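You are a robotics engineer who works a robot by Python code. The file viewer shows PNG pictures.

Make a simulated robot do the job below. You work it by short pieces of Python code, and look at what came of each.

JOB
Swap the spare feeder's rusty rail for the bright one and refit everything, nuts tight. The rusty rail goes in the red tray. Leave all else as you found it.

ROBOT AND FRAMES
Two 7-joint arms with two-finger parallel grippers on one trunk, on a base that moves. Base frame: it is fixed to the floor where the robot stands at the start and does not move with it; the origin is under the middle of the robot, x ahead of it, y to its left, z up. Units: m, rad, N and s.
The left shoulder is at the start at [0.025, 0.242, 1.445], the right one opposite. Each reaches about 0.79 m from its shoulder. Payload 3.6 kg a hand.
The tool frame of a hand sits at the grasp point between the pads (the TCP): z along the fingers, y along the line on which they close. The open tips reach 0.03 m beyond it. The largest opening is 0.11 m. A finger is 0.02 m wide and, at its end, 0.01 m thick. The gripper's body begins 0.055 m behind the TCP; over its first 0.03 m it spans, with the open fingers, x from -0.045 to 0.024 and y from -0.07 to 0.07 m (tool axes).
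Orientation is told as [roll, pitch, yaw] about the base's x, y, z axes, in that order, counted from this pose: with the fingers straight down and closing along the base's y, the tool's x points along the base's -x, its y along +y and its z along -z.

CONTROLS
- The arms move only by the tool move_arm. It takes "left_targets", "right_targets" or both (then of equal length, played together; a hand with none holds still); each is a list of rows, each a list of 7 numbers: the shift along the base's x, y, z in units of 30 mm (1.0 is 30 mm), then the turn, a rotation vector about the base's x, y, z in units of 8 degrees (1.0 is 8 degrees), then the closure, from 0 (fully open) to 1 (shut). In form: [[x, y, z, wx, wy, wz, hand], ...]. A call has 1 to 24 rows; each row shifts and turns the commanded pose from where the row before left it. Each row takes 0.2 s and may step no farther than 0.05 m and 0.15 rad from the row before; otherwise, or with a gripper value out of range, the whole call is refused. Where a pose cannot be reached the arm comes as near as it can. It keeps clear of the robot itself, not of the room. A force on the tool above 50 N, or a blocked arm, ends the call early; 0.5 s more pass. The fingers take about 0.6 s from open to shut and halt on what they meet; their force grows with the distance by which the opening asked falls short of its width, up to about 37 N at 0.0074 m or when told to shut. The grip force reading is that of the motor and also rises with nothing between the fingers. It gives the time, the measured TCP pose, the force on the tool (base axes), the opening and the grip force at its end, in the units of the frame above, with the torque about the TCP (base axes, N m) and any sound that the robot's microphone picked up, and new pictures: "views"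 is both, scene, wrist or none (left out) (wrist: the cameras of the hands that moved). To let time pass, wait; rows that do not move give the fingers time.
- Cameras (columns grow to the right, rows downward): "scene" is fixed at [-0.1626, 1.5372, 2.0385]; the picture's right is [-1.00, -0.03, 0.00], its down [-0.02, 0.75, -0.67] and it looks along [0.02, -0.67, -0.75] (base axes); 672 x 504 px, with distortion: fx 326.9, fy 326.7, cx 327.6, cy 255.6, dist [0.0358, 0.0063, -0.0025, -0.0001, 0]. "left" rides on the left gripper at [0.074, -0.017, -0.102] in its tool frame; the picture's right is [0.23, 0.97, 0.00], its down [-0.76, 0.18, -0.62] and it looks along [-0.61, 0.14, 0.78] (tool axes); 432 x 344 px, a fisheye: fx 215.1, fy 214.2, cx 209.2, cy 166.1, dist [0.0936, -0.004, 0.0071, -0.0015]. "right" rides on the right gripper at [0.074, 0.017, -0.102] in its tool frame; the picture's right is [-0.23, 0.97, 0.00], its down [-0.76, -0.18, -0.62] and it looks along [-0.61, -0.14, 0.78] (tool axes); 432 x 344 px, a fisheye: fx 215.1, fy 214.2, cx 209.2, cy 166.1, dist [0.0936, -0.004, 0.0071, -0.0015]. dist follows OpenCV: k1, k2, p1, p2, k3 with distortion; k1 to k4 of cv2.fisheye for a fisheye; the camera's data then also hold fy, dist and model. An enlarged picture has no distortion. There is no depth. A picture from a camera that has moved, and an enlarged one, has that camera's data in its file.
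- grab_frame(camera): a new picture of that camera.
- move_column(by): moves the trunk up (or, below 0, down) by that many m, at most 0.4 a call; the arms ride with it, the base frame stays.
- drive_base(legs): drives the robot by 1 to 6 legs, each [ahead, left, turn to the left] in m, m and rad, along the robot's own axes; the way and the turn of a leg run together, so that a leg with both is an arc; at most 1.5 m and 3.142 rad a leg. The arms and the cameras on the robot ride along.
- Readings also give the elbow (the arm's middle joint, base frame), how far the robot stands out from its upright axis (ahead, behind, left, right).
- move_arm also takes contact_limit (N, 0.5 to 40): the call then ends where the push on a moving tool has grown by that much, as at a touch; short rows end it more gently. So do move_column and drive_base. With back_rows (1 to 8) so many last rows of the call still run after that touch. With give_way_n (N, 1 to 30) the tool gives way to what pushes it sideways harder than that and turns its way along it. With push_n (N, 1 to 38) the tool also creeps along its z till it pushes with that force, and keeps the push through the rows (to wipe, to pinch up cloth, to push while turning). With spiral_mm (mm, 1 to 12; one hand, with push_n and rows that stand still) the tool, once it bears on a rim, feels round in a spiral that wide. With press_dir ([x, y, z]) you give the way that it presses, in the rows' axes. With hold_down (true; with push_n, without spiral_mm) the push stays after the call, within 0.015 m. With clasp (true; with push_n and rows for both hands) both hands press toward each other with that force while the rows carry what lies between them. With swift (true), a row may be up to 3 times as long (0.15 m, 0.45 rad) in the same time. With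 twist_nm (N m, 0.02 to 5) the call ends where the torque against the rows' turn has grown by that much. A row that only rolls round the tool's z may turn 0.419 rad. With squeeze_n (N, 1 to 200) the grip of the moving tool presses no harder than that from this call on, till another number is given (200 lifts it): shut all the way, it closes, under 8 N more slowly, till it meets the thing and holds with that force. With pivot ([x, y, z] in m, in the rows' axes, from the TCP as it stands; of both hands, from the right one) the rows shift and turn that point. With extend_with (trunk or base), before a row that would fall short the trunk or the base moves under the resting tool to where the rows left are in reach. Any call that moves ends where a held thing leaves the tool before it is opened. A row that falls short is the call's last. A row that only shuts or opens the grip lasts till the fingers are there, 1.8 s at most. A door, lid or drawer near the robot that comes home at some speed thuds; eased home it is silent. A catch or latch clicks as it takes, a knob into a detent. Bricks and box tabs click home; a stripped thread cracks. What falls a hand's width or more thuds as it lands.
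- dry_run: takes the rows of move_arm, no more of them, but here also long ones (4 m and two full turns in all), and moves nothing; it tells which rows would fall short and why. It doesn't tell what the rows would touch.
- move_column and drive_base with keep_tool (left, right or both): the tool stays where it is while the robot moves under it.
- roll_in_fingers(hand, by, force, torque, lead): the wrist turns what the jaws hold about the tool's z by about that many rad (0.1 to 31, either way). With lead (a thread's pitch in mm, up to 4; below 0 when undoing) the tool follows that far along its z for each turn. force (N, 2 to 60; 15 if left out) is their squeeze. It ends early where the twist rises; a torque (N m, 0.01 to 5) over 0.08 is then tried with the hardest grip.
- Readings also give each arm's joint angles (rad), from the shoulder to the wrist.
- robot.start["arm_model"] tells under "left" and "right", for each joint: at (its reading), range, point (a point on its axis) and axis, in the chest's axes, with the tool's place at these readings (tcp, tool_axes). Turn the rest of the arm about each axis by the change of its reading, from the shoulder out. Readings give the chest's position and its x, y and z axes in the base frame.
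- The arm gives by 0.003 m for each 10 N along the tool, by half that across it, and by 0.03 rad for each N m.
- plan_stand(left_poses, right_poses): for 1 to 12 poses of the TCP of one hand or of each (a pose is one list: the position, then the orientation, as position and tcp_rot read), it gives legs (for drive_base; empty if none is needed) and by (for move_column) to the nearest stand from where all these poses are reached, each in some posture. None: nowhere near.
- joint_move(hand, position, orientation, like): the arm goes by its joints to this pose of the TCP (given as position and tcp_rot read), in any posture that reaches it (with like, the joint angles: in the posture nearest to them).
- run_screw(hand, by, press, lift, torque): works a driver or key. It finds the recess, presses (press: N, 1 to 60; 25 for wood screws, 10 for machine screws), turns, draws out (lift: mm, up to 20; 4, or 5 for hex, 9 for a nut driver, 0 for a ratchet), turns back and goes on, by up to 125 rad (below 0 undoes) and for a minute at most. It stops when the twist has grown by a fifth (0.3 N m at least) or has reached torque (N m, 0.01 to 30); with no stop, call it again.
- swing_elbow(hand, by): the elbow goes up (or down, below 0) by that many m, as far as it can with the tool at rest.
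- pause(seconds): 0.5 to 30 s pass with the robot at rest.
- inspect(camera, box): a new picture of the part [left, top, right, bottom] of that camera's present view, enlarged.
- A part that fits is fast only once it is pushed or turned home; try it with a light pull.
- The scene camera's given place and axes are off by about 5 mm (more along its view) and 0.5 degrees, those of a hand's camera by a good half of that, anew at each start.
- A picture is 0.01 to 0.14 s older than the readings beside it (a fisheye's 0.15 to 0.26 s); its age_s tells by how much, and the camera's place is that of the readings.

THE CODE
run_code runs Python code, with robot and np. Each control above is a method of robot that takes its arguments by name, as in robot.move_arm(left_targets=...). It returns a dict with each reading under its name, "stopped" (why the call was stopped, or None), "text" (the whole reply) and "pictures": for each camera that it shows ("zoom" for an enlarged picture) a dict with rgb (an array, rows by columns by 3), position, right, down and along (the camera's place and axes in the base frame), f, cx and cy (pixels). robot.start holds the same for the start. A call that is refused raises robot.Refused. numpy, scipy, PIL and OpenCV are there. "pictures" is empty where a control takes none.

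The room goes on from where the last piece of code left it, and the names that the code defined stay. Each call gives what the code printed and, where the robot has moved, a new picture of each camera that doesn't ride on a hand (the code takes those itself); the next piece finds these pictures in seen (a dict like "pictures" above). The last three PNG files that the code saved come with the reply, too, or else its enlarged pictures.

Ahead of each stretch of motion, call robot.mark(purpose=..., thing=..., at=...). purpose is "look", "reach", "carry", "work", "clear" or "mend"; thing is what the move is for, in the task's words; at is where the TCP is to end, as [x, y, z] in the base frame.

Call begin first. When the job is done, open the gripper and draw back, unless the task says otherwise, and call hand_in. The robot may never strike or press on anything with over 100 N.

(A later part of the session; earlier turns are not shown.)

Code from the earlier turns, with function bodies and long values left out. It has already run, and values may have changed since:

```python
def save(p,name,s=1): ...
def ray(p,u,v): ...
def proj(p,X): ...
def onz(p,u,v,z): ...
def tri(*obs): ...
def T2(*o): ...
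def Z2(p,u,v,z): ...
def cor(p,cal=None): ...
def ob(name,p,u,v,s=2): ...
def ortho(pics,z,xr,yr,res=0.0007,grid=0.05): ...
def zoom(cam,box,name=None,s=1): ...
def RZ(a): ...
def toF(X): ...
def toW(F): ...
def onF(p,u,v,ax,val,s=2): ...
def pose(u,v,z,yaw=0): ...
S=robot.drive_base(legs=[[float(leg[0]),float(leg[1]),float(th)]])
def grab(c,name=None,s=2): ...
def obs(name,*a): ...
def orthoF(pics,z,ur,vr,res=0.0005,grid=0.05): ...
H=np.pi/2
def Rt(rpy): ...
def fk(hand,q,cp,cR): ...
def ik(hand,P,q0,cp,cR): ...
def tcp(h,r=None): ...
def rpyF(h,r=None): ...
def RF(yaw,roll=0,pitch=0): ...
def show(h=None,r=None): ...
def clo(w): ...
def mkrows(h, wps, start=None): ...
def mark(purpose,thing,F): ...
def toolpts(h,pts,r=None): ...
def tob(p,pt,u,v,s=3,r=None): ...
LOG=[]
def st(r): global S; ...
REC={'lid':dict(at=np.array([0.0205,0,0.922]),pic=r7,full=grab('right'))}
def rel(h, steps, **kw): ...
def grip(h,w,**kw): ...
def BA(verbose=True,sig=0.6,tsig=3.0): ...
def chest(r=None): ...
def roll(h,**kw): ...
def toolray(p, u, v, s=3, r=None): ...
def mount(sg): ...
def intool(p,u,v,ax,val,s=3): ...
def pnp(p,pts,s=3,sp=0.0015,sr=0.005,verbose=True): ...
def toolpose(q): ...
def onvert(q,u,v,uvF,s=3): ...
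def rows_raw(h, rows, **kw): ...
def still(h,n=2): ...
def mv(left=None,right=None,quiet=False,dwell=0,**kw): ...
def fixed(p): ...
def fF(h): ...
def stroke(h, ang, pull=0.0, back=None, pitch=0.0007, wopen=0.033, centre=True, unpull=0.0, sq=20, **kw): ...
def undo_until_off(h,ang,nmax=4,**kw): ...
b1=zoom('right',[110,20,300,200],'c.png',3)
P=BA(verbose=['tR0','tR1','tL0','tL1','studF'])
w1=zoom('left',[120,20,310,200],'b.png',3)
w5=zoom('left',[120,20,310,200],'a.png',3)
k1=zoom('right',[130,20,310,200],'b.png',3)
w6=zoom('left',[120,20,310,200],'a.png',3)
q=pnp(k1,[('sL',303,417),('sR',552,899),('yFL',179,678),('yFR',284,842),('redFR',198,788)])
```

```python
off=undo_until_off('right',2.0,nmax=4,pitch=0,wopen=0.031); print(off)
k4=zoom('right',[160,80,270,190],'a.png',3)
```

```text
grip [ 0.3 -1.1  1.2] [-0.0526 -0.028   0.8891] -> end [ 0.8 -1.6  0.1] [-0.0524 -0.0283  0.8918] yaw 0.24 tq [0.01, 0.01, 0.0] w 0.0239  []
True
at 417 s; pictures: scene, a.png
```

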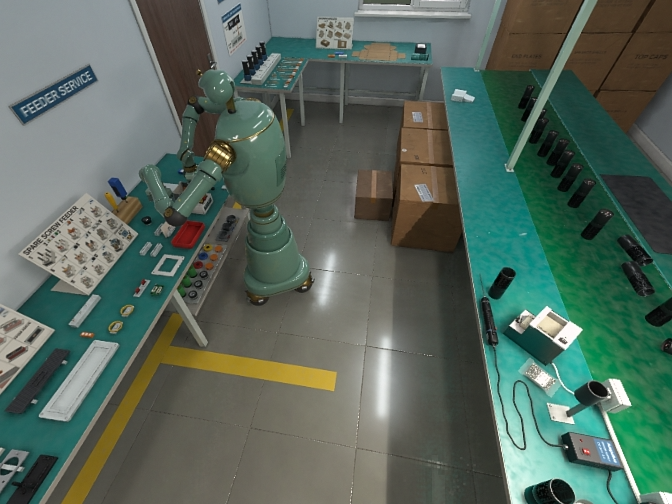

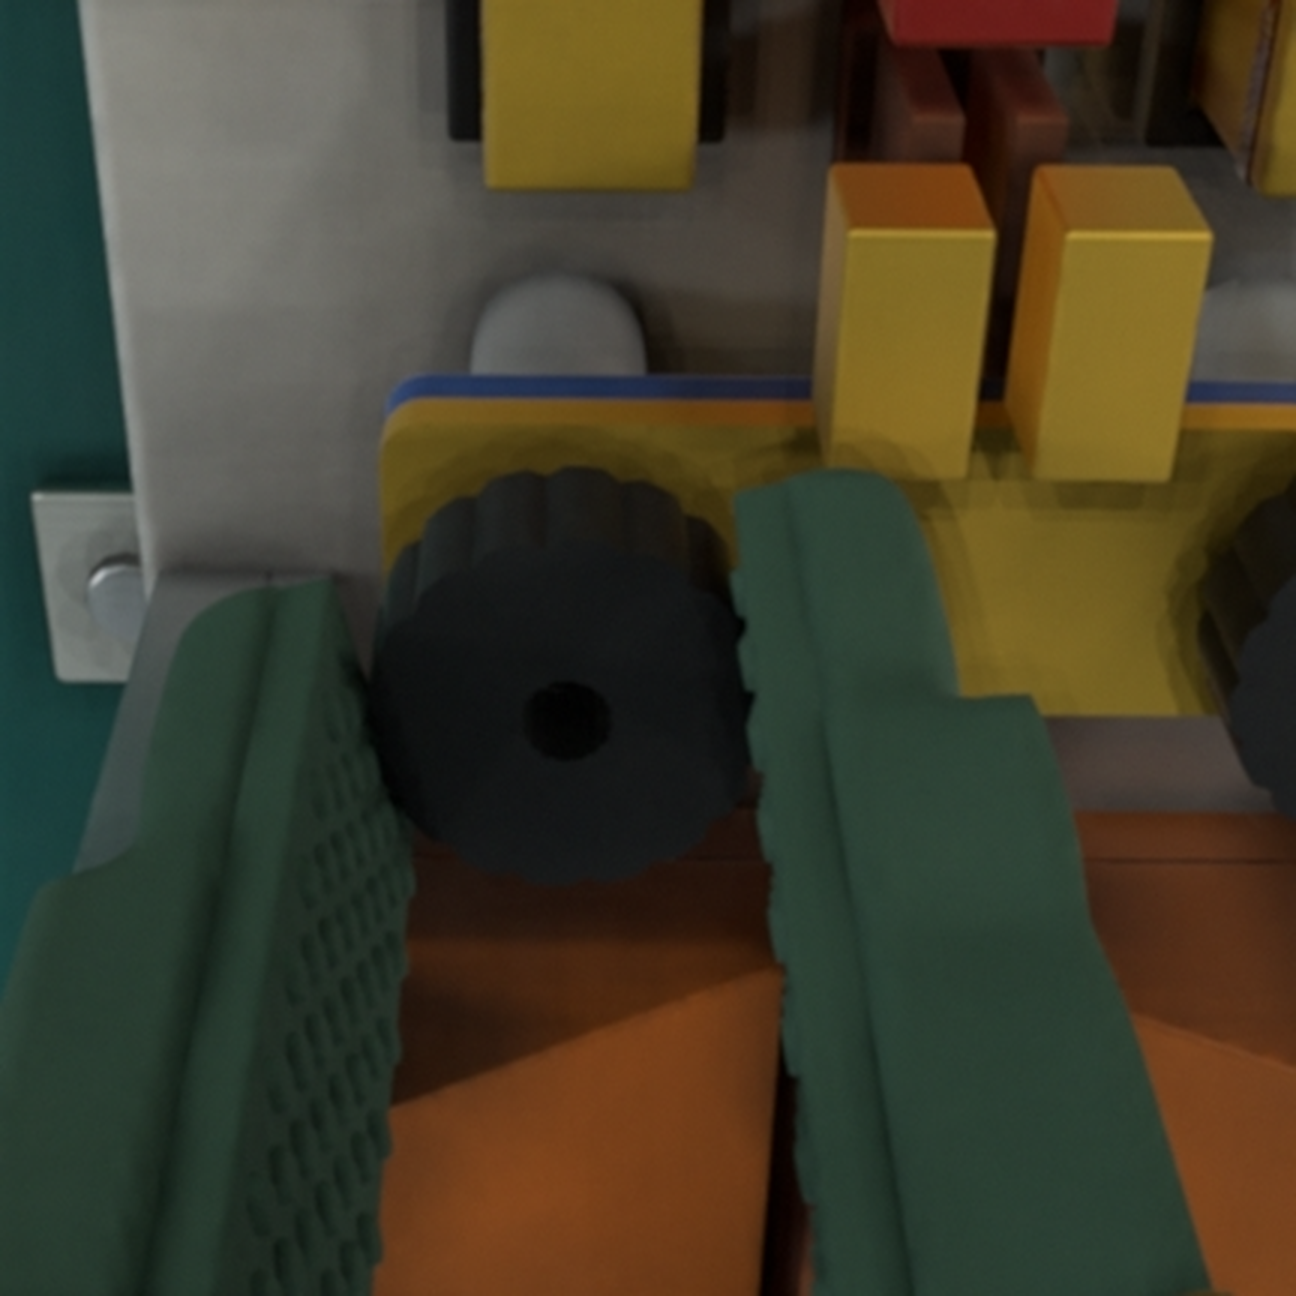

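```python
mark('carry','right front nut',[-0.05,-0.245,0.788])
rows_raw('right',[(0,0,0.004,0,0,0,1)]*3,contact_limit=7)
if not S['stopped']:
    Y1=np.radians(-193)
    wr=[(None,None,0.945,None,None,0.025),(-0.05,-0.2,0.94,0),(-0.05,-0.245,0.87,0),(-0.05,-0.245,0.798,0,None,0.024)]
    wl=[(-0.03,0.23,0.955,-H-0.55),(-0.05,0.06,0.955,Y1,0.032,0.025),(-0.0526,0.028,0.935,Y1,0.032,0.02),(-0.0526,0.028,0.905,Y1,0.032,0.01)]
    a,_=mkrows('left',wl); b,_=mkrows('right',wr); print(len(a),len(b))
    mv(left=wl,right=wr,dwell=1)
    rel('right',[(0,0,-0.018,0,None,6)],contact_limit=3)
    k5=zoom('right',[160,80,270,190],'a.png',3); j0=zoom('left',[110,20,290,200],'b.png',3)
```

```text
right F [-0.052  -0.0269  0.9035] rot [0.004 0.005 0.236] w 0.0239 g 17.6 f [0.4 0.2 0. ] tq [-0.02, -0.02, 0.01] q [ 1.78  0.07 -2.16  1.75 -1.87  1.14 -2.05]
  | right joints allow a turn about the tool's z of: [5.585, -0.873]
18 13
left F [-0.0513  0.0296  0.9101] rot [ 0.    -0.001  2.917] w 0.0314 g 0.1 f [-0.5  0.6  0.1] tq [-0.03, 0.04, -0.02] q [ 0.86  0.33 -1.1   1.9   1.79 -2.42 -1.17]
right F [-0.0491 -0.2467  0.7966] rot [-0.003  0.001  0.002] w 0.0239 g 17.5 f [-0.1 -0.4  0.9] tq [-0.04, 0.0, 0.01] q [ 1.51  0.67 -2.24  1.82 -2.24  1.03 -2.08]
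  | left joints allow a turn about the tool's z of: [1.92, -4.189]
  | right joints allow a turn about the tool's z of: [5.76, -1.047]
right F [-0.0478 -0.2483  0.7868] rot [-0.004  0.001  0.001] w 0.0239 g 17.9 f [-0.9 -0.2  3. ] tq [0.02, 0.01, 0.01] q [ 1.49  0.66 -2.24  1.79 -2.24  1.02 -2.09]
STOPPED stopped in row 5 (right hand): the force on the tool changed by as much as was asked; the commanded pose now lies on the row's line, as far along as the tool got
  | right joints allow a turn about the tool's z of: [5.76, -1.047]
  | stopped in row 5 (right hand): the force on the tool changed by as much as was asked; the commanded pose now lies on the row's line, as far along as the tool got
at 424 s; pictures: scene, a.png, b.png
```

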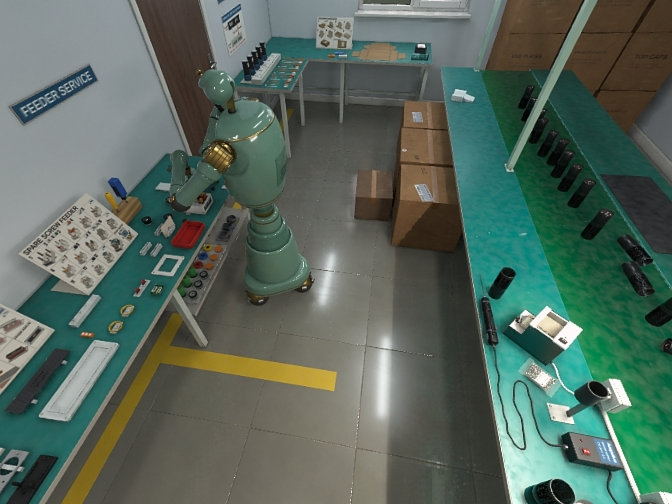

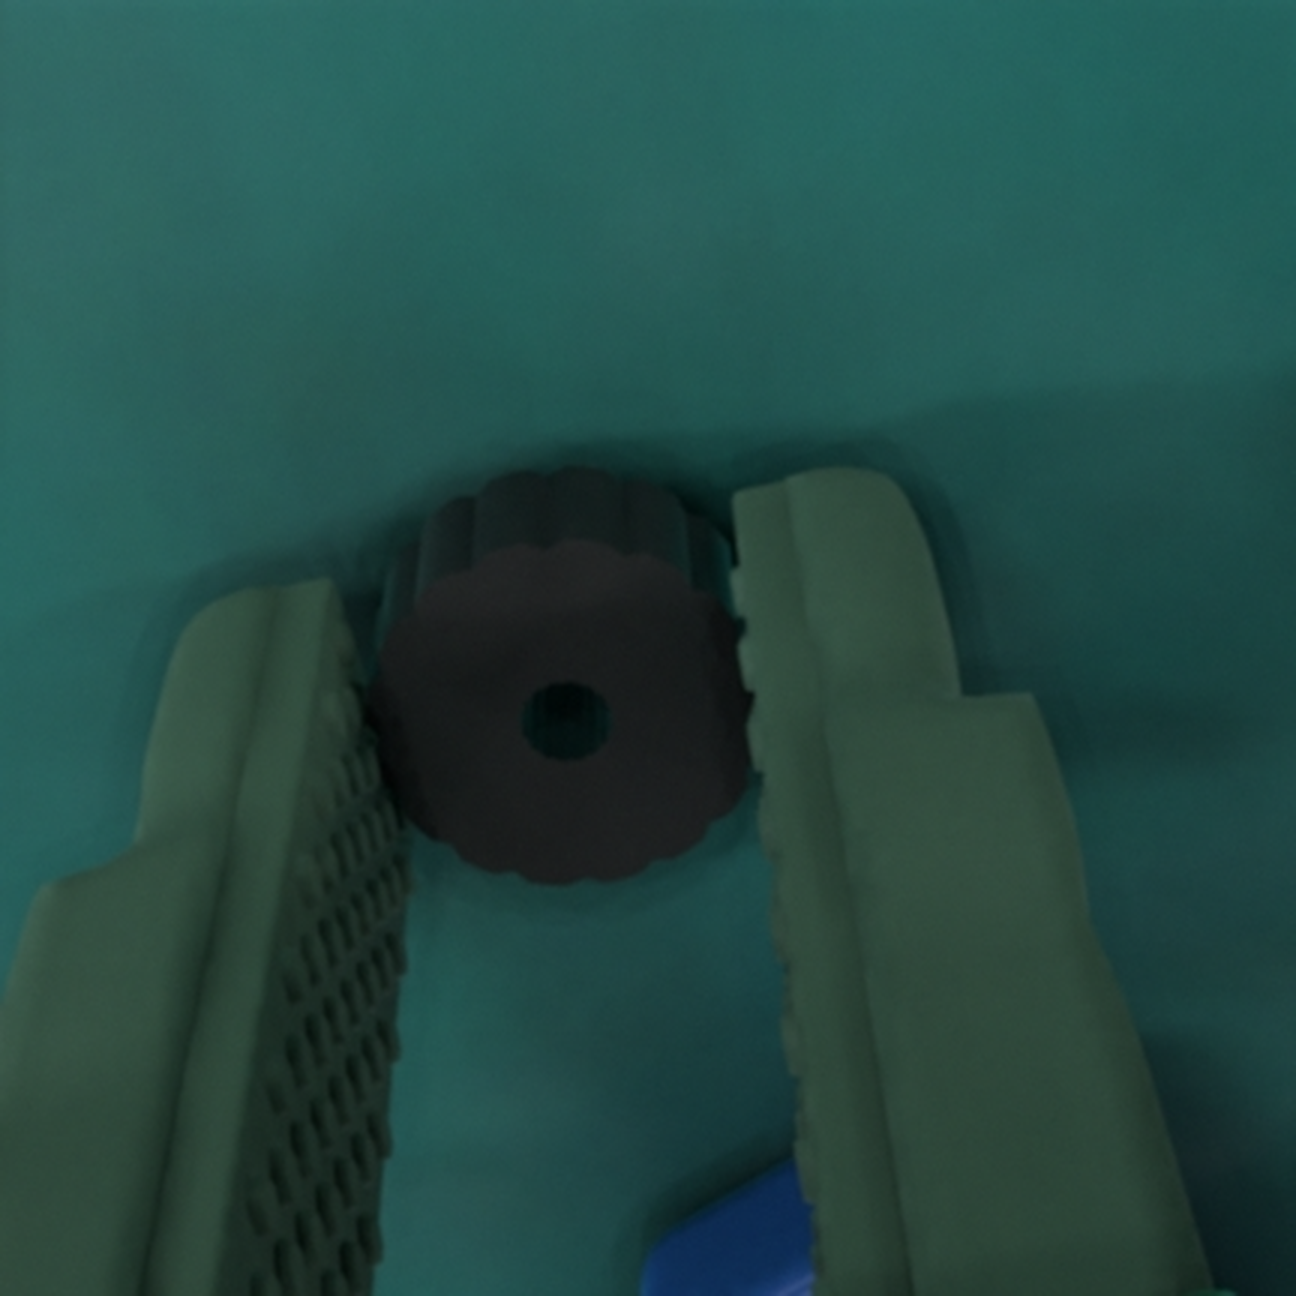

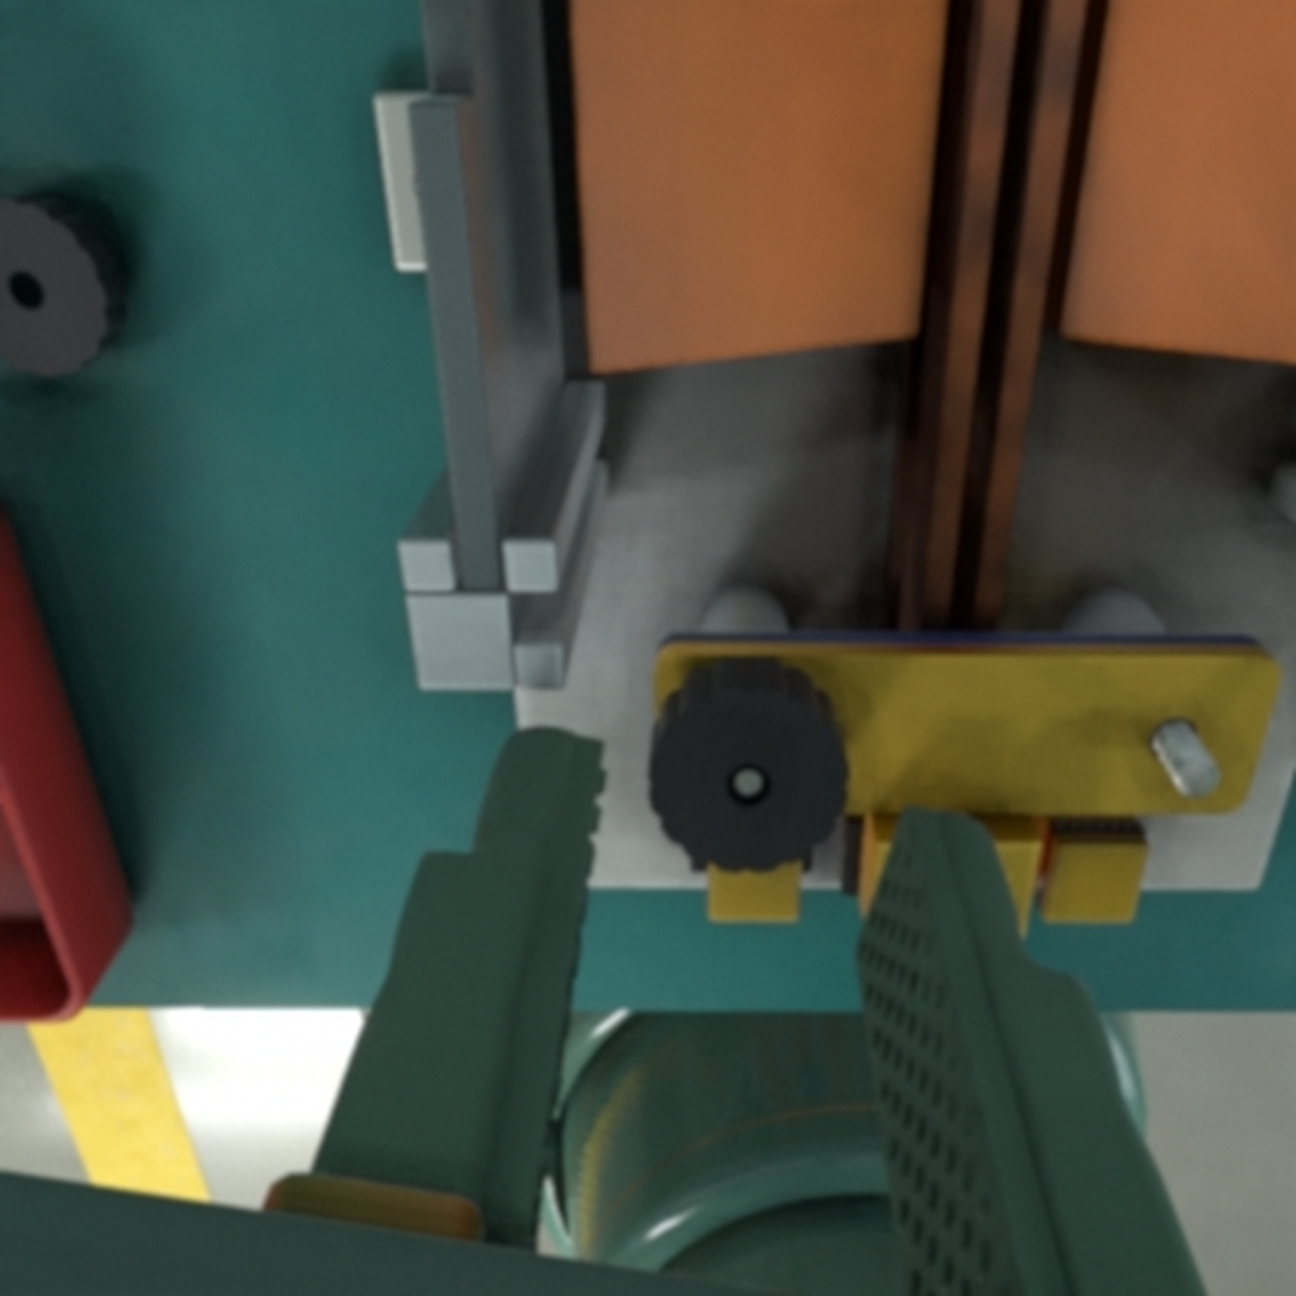

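```python
REC['sR']=dict(park=np.array([-0.0478,-0.2483,0.7868]),pic=k5)
mark('clear','right front nut',[-0.05,-0.245,0.93])
grip('right',0.034); REC['sR']['parkpic']=zoom('right',[160,80,270,190])
seen_=None
for r in LOG[-45:]:
    t=np.round(toF(r['left_position']),4)
    if seen_ is None or np.abs(t-seen_).max()>0.0012: print(r['time'],t,r['chest position']); seen_=t
obs('sL',(j0,748,782)); obs('sR',(j0,1200,779)); obs('bt',(j0,1259,889))
obs('pFLo',(j0,419,688),(w1,739,251),(b1,92,421)); obs('pFLi',(j0,561,685),(w1,692,448),(b1,151,555)); obs('pFLg',(j0,556,590),(w1,801,478),(b1,229,535))
obs('sL',(w1,446,554)); obs('tabL',(w1,898,103)); obs('bt',(w1,145,919)); obs('bt2',(w1,141,6))
P=BA(verbose=['sL','sR','pFLo','pFLi','pFLg'])
print(toolpose(fixed(j0)))
```

```text
right F [-0.0496 -0.247   0.7878] rot [-0.005  0.003  0.004] w 0.0337 g 0.0 f [-0.7  0.8 -0.3] tq [-0.03, 0.01, -0.02] q [ 1.49  0.66 -2.24  1.8  -2.24  1.02 -2.09]
  | right joints allow a turn about the tool's z of: [5.76, -1.047]
337.4 [-0.124   0.4689  0.7806] [0.3201, 0.0215, 1.2419]
341.4 [-0.0256 -0.0004  0.9227] [0.3202, 0.0209, 1.2419]
343.8 [-0.0272  0.0022  0.8937] [0.3202, 0.0211, 1.2419]
347.9 [-0.0252  0.0008  0.8933] [0.3201, 0.0211, 1.2419]
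351.9 [-0.0263 -0.0004  0.9796] [0.3201, 0.0207, 1.2413]
355.1 [0.0307 0.2343 0.8723] [0.3187, 0.021, 1.2409]
357.3 [0.0299 0.2354 0.8374] [0.3185, 0.021, 1.2409]
359.2 [0.0277 0.2357 0.8361] [0.3187, 0.021, 1.2409]
360.5 [-0.0205  0.2374  0.9472] [0.3187, 0.021, 1.2409]
371.1 [-0.0211  0.2386  0.9467] [0.3194, 0.0211, 1.2406]
422.3 [-0.0513  0.0296  0.9101] [0.3201, 0.0215, 1.2407]
{'scene': array([ 0.0022, -0.0113, -0.003 ,  0.0039, -0.0012, -0.0034]), 'left': array([-0.0042,  0.0012,  0.0018, -0.0017,  0.0006,  0.0048]), 'right': array([-0.0006,  0.0036, -0.0026,  0.0007, -0.0007, -0.0035])}
pFLg [-0.0227  0.0472  0.8799] sd [0.3 0.3 0.7] [0.4, 0.2, 0.3]
pFLi [-0.0324  0.0474  0.8799] sd [0.3 0.3 0.7] [0.1, 0.2, 0.3]
pFLo [-0.0326  0.0618  0.8797] sd [0.3 0.3 0.7] [0.8, 0.2, 2.0]
sL [-0.0527  0.0277  0.8607] sd [0.3 0.3 0.4] [0.3, 0.4, 0.4, 0.3, 0.1, 0.3, 0.5, 0.8, 0.1, 0.3, 0.3, 0.2, 0.5]
sR [-0.0526 -0.0281  0.8606] sd [0.3 0.3 0.4] [0.3, 0.3, 0.6, 0.5, 0.1, 0.5, 0.2, 0.2, 0.2, 0.4, 0.5, 0.2, 0.5, 0.5, 0.5, 1.5]
tool [[-1.4, 2.3], [-0.6, 1.9], [-6.3, 3.5], [4.9, -2.4], [1.1, -1.8], [4.6, -1.5], [3.6, 1.2], [-0.0, 0.6]]
pose dev [[-1.3, 2.8, -1.1, -0.3, 0.8, 1.1], [-0.4, 0.4, 0.0, -0.4, -0.4, 0.0], [-0.1, -0.2, 0.8, 0.8, 0.0, -0.5], [-0.1, -0.6, -0.9, -0.6, 0.4, -0.0], [1.7, -3.0, 1.0, -0.7, -0.9, 0.1], [-0.1, -1.1, 0.4, -0.2, -0.5, -0.4], [-0.3, -1.1, -0.6, -0.2, -0.5, -0.2], [0.9, -0.6, -0.4, -0.3, -0.4, -0.0], [-1.2, 1.0, -0.5, 0.4, -0.4, -0.1], [0.5, -0.3, 0.8, 0.5, 0.8, -0.1], [1.1, 0.7, 0.2, 0.6, -0.2, -0.3], [-0.6, -0.6, 1.9, -0.7, 0.2, 0.5], [1.5, -2.9, -1.8, -1.5, 0.2, -0.2], [1.1, 1.0, 0.1, 0.5, -0.6, -0.1], [-2.6, 1.8, -0.9, 0.9, 1.3, -0.4], [-0.1, 1.1, 0.1, -0.4, -0.6, -0.1], [0.4, -0.1, 0.2, -0.4, -0.1, 0.1]]
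(array([-0.0522,  0.0295,  0.9095]), array([-0.0014, -0.0012,  2.9153]))
at 424 s; pictures: scene, 310_zoom.png
```

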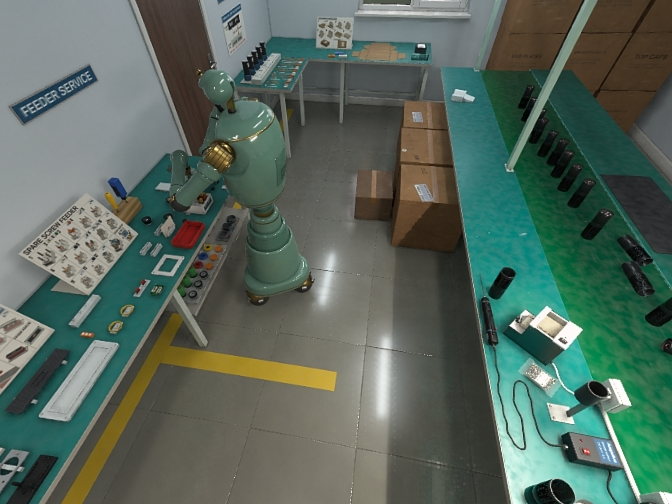

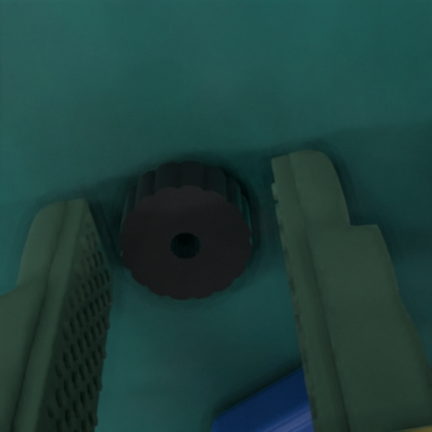

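```python
mv(right=[(None,None,0.84,None,None,0.027),(-0.06,-0.22,0.94,0,None,0.03)],quiet=True)
mark('reach','left front nut',[-0.0526,0.028,0.8865])
o=clo(0.031)
rows_raw('left',[(-0.0004,-0.0016,-0.01,0.001,0.001,0,o),(0,0,-0.008,0,0,0,o),(0,0,-0.0045,0,0,0,o),(0,0,0,0,0,0,o),(0,0,0,0,0,0,o)])
j1=zoom('left',[110,20,290,200],'a.png',3); rr=zoom('right',[290,40,410,150],'b.png',3)
```

```text
left F [-0.0516  0.0276  0.8872] rot [ 0.    -0.001  2.917] w 0.0314 g 0.1 f [-0.6 -0.1 -0.8] tq [0.02, -0.01, 0.0] q [ 0.8   0.32 -1.09  1.87  1.68 -2.38 -1.25]
  | left joints allow a turn about the tool's z of: [1.745, -4.189]
at 427 s; pictures: scene, a.png, b.png
```

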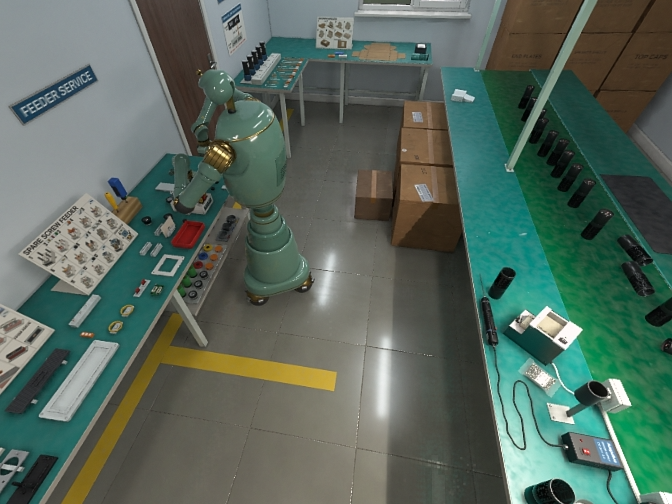

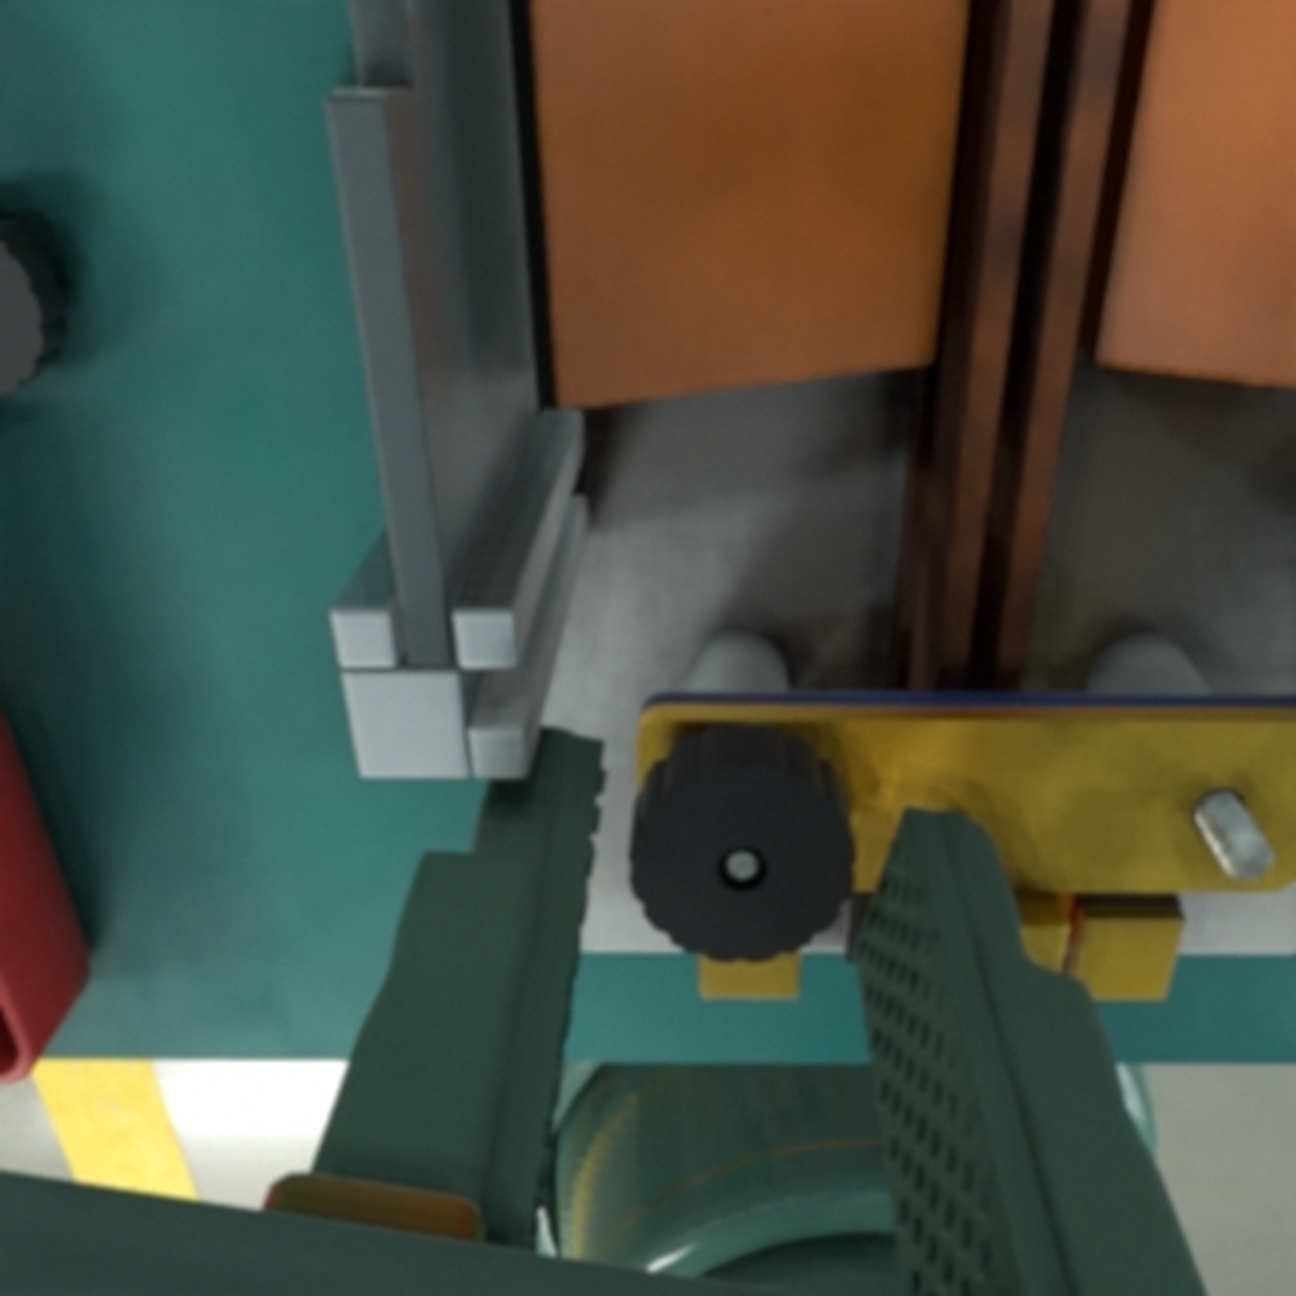

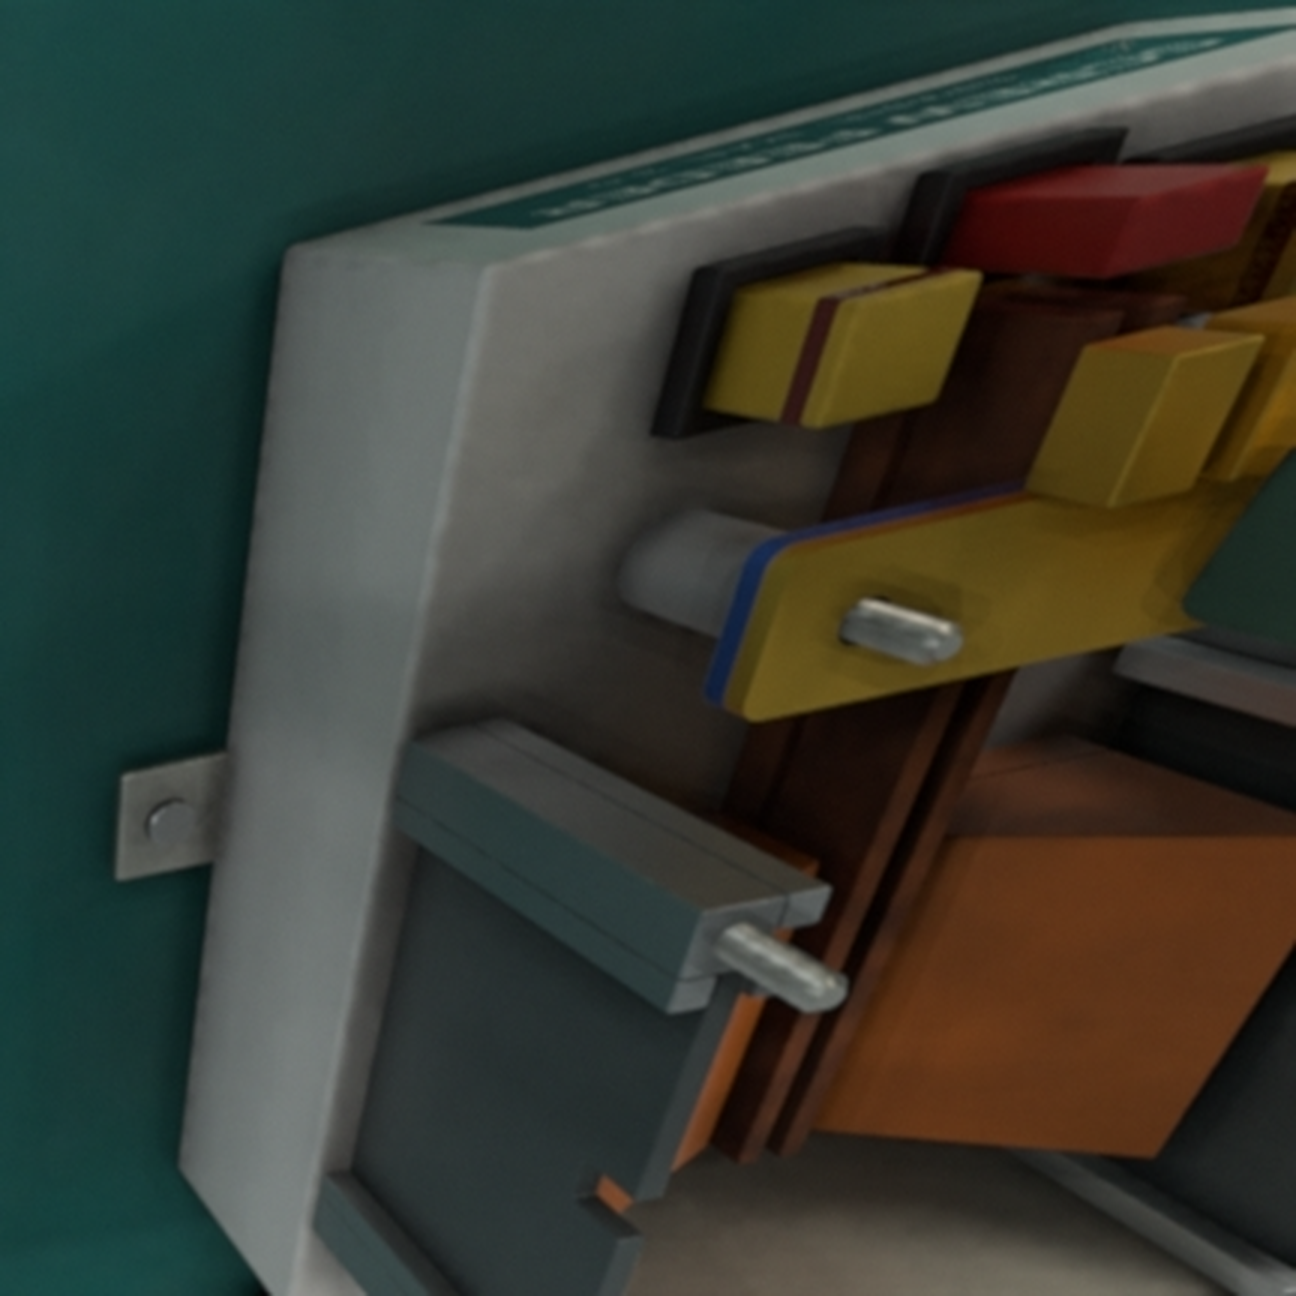

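```python
q=pnp(j1,[('sL',742,865),('pFLo',359,777),('pFLi',524,776),('pFLg',515,666)]); print(toolpose(q)); t=intool(j1,742,865,2,0.0262); print(t)
mark('work','left front nut',[-0.0526,0.028,0.89])
if np.hypot(t[0],t[1]-0.0005)<0.0013:
    grip('left',0,squeeze_n=30)
    rows_raw('left',[(0,0,0,0,0,0.1,1)]+[(0,0,0.00004,0,0,0.38,1)]*5+still('left',2))
    for i in range(11):
        stroke('left',2.0,pitch=0,wopen=0.031)
        if S['stopped'] or np.abs(fF('left')).max()>12: break
    j2=zoom('left',[155,80,265,190],'a.png',3)
```

```text
pnp res [0.4 0.7 0.4 0.5] d [-0.1 -0.4  3.7 -0.  -1.7  1.8]
(array([-0.0533,  0.0284,  0.887 ]), array([-0.0001, -0.0024,  2.9135]))
[0.0011 0.0006 0.0262]
left F [-0.0516  0.0272  0.8872] rot [ 0.    -0.003  2.917] w 0.0235 g 27.5 f [-2.4 -0.9  1.9] tq [0.02, 0.01, -0.01] q [ 0.8   0.32 -1.09  1.86  1.68 -2.38 -1.25]
  | left joints allow a turn about the tool's z of: [1.745, -4.189]
left F [-0.0522  0.0278  0.8878] rot [ 0.001 -0.004 -1.367] w 0.0235 g 27.2 f [-1.6 -3.2  1.2] tq [-0.01, 0.05, -0.03] q [ 0.88  0.35 -1.18  1.87  1.68 -2.26  0.73]
  | left joints allow a turn about the tool's z of: [3.84, -2.269]
grip [ 1.2 -0.1  1.2] [-0.0517  0.0278  0.8875] -> end [-1.3  0.2  1.5] [-0.0528  0.0276  0.8868] yaw -1.36 tq [0.05, 0.03, -0.03] w 0.0239  []
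grip [0.5 3.8 1.4] [-0.052   0.0261  0.8874] -> end [ 1.   6.2 -0.5] [-0.0524  0.0266  0.8877] yaw -1.36 tq [0.2, -0.03, 0.02] w 0.0241  []
grip [ 1.  -2.2  0.4] [-0.0525  0.0265  0.8876] -> end [-1.2 -1.8  1.5] [-0.0524  0.0265  0.8879] yaw -1.36 tq [-0.09, -0.06, 0.01] w 0.0236  []
grip [-0.6 -3.1 -1. ] [-0.0521  0.0263  0.8875] -> end [-1.3  0.3  2.1] [-0.0517  0.0285  0.8874] yaw -1.36 tq [0.0, 0.02, 0.05] w 0.0235  []
grip [-0.9  0.4  1.7] [-0.0511  0.0281  0.8872] -> end [-2.   0.6  1.4] [-0.0517  0.0286  0.8874] yaw -1.36 tq [0.02, 0.14, 0.02] w 0.0236  []
grip [1.4 1.7 0.8] [-0.0518  0.0282  0.8871] -> end [-0.6 -1.2  4. ] [-0.0516  0.028   0.8873] yaw -1.36 tq [-0.03, -0.04, -0.02] w 0.024  []
grip [-1.2  0.8  0. ] [-0.0526  0.028   0.8861] -> end [ 1.6 -3.   0.7] [-0.0522  0.0276  0.8864] yaw -1.36 tq [-0.08, -0.1, -0.04] w 0.024  []
grip [-2.4  3.6  2.6] [-0.0523  0.0279  0.886 ] -> end [-1.2 -2.1  0.1] [-0.0521  0.0278  0.8862] yaw -1.36 tq [-0.02, 0.09, -0.01] w 0.0242  []
grip [0.  2.9 2.3] [-0.0511  0.0269  0.8859] -> end [0.1 2.4 0.9] [-0.0514  0.0272  0.8862] yaw -1.37 tq [0.01, -0.02, -0.01] w 0.0236  []
grip [2.1 0.7 0.8] [-0.0515  0.0269  0.8873] -> end [-1.6  3.9  1.1] [-0.0535  0.0295  0.8872] yaw -1.36 tq [0.03, 0.04, -0.05] w 0.0237  []
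grip [-0.  -2.2  1.3] [-0.0524  0.0277  0.8867] -> end [-0.9  0.8  1.8] [-0.0523  0.0278  0.8869] yaw -1.36 tq [-0.01, -0.04, 0.0] w 0.024  []
at 477 s; pictures: scene, a.png
```

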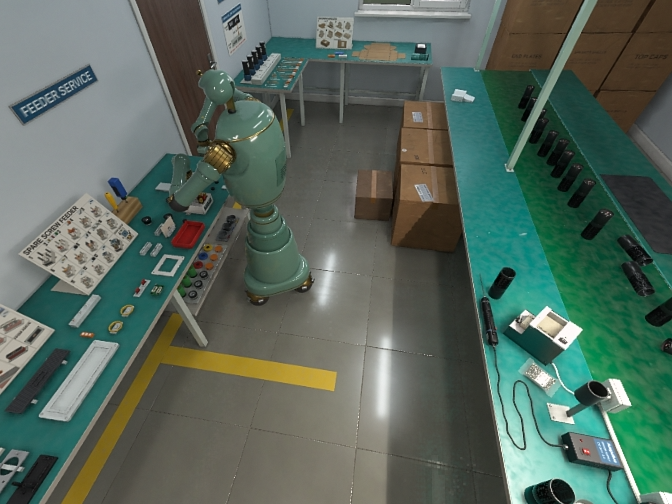

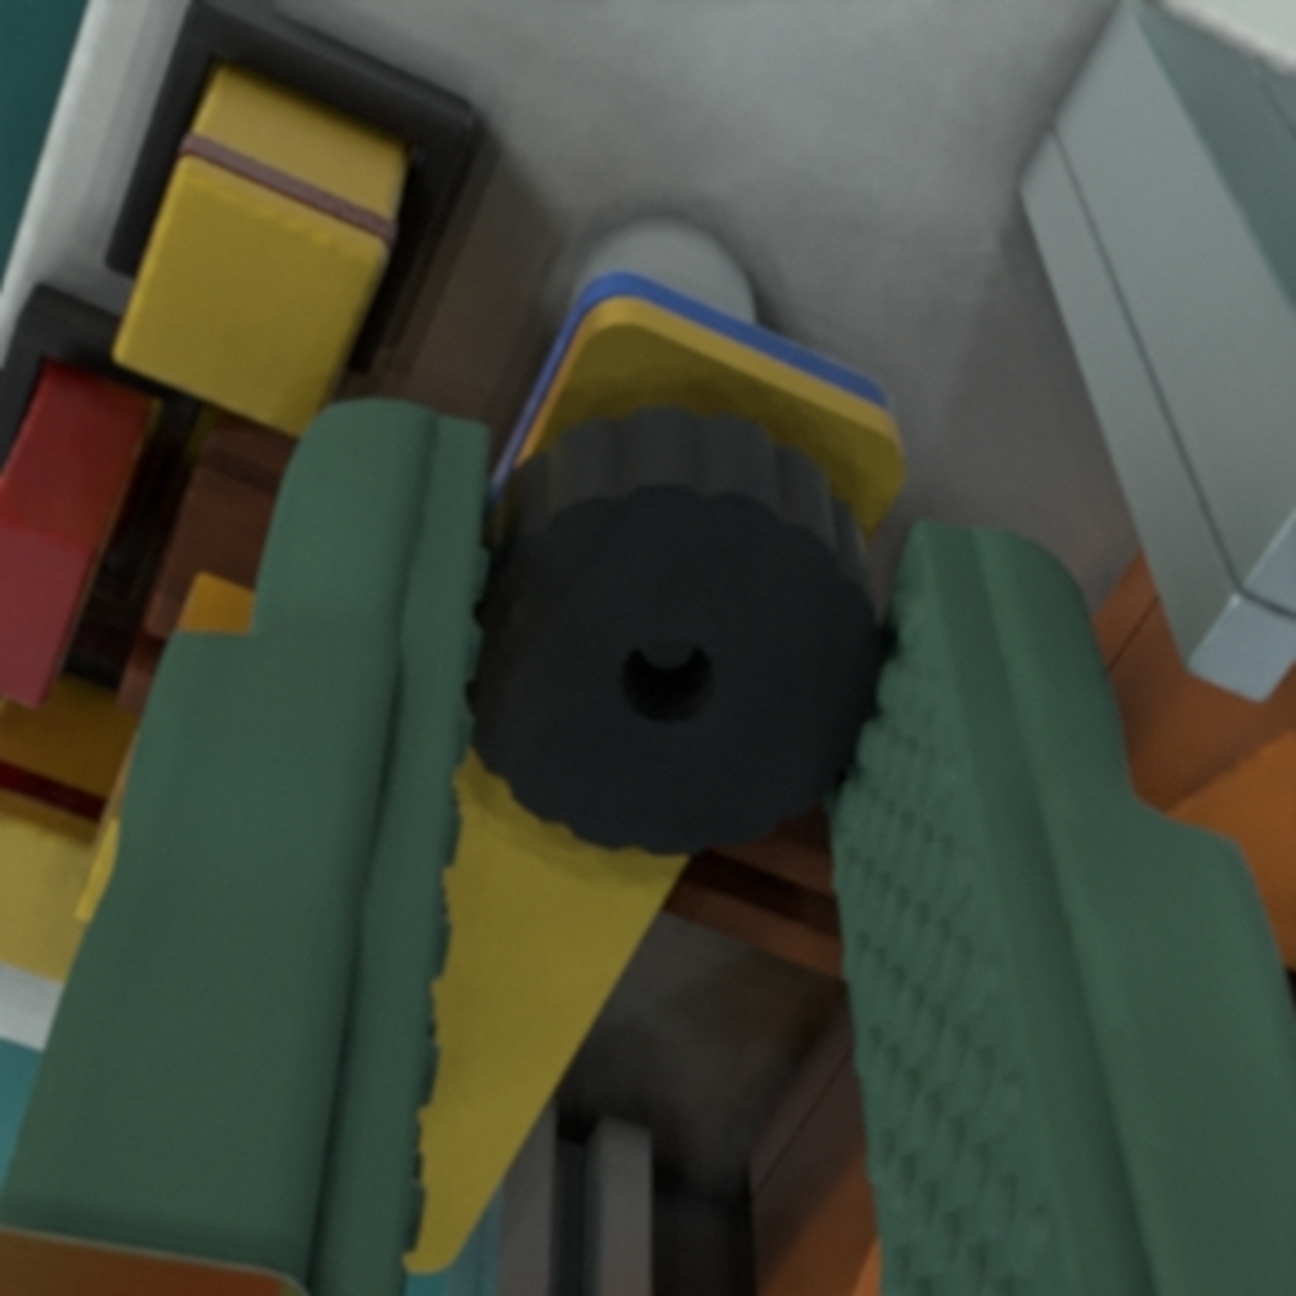

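```python
off=undo_until_off('left',2.0,nmax=4,pitch=0,wopen=0.031); print(off)
if off:
    mark('carry','left front nut',[-0.105,0.125,0.787])
    rows_raw('left',[(0,0,0.004,0,0,0,1)]*3,contact_limit=7)
    if not S['stopped']:
        mv(left=[(None,None,0.935,None,None,0.025),(-0.105,0.125,0.92,-H),(-0.105,0.125,0.85,-H),(-0.105,0.125,0.799,-H,None,0.026)])
        rel('left',[(0,0,-0.02,0,None,6)],contact_limit=3)
        j3=zoom('left',[155,80,265,190],'a.png',3); rr2=zoom('right',[310,40,420,140],'b.png',3)
```

```text
grip [-0.6  0.8  0.2] [-0.0523  0.0276  0.8869] -> end [-0.8  0.2  0. ] [-0.0528  0.0277  0.8899] yaw -1.36 tq [0.0, 0.01, -0.03] w 0.024  []
True
left F [-0.0522  0.0269  0.9027] rot [-0.002 -0.001 -1.363] w 0.024 g 17.8 f [ 0.1 -0.8  0.7] tq [-0.01, 0.0, 0.01] q [ 0.94  0.37 -1.22  1.89  1.74 -2.25  0.77]
  | left joints allow a turn about the tool's z of: [3.84, -2.269]
left F [-0.1052  0.1247  0.796 ] rot [ 0.    -0.002 -1.573] w 0.024 g 17.6 f [0.2 0.2 0.4] tq [0.0, 0.05, 0.01] q [ 0.52  0.63 -1.09  1.98  1.3  -1.95  0.17]
  | left joints allow a turn about the tool's z of: [3.316, -3.316]
left F [-0.1036  0.1257  0.7864] rot [ 0.    -0.004 -1.573] w 0.024 g 17.5 f [-0.1  0.2  3.1] tq [0.02, 0.02, 0.0] q [ 0.52  0.63 -1.09  1.95  1.26 -1.91  0.13]
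STOPPED stopped in row 5 (left hand): the force on the tool changed by as much as was asked; the commanded pose now lies on the row's line, as far along as the tool got
  | left joints allow a turn about the tool's z of: [3.142, -3.491]
  | stopped in row 5 (left hand): the force on the tool changed by as much as was asked; the commanded pose now lies on the row's line, as far along as the tool got
at 487 s; pictures: scene, a.png, b.png
```

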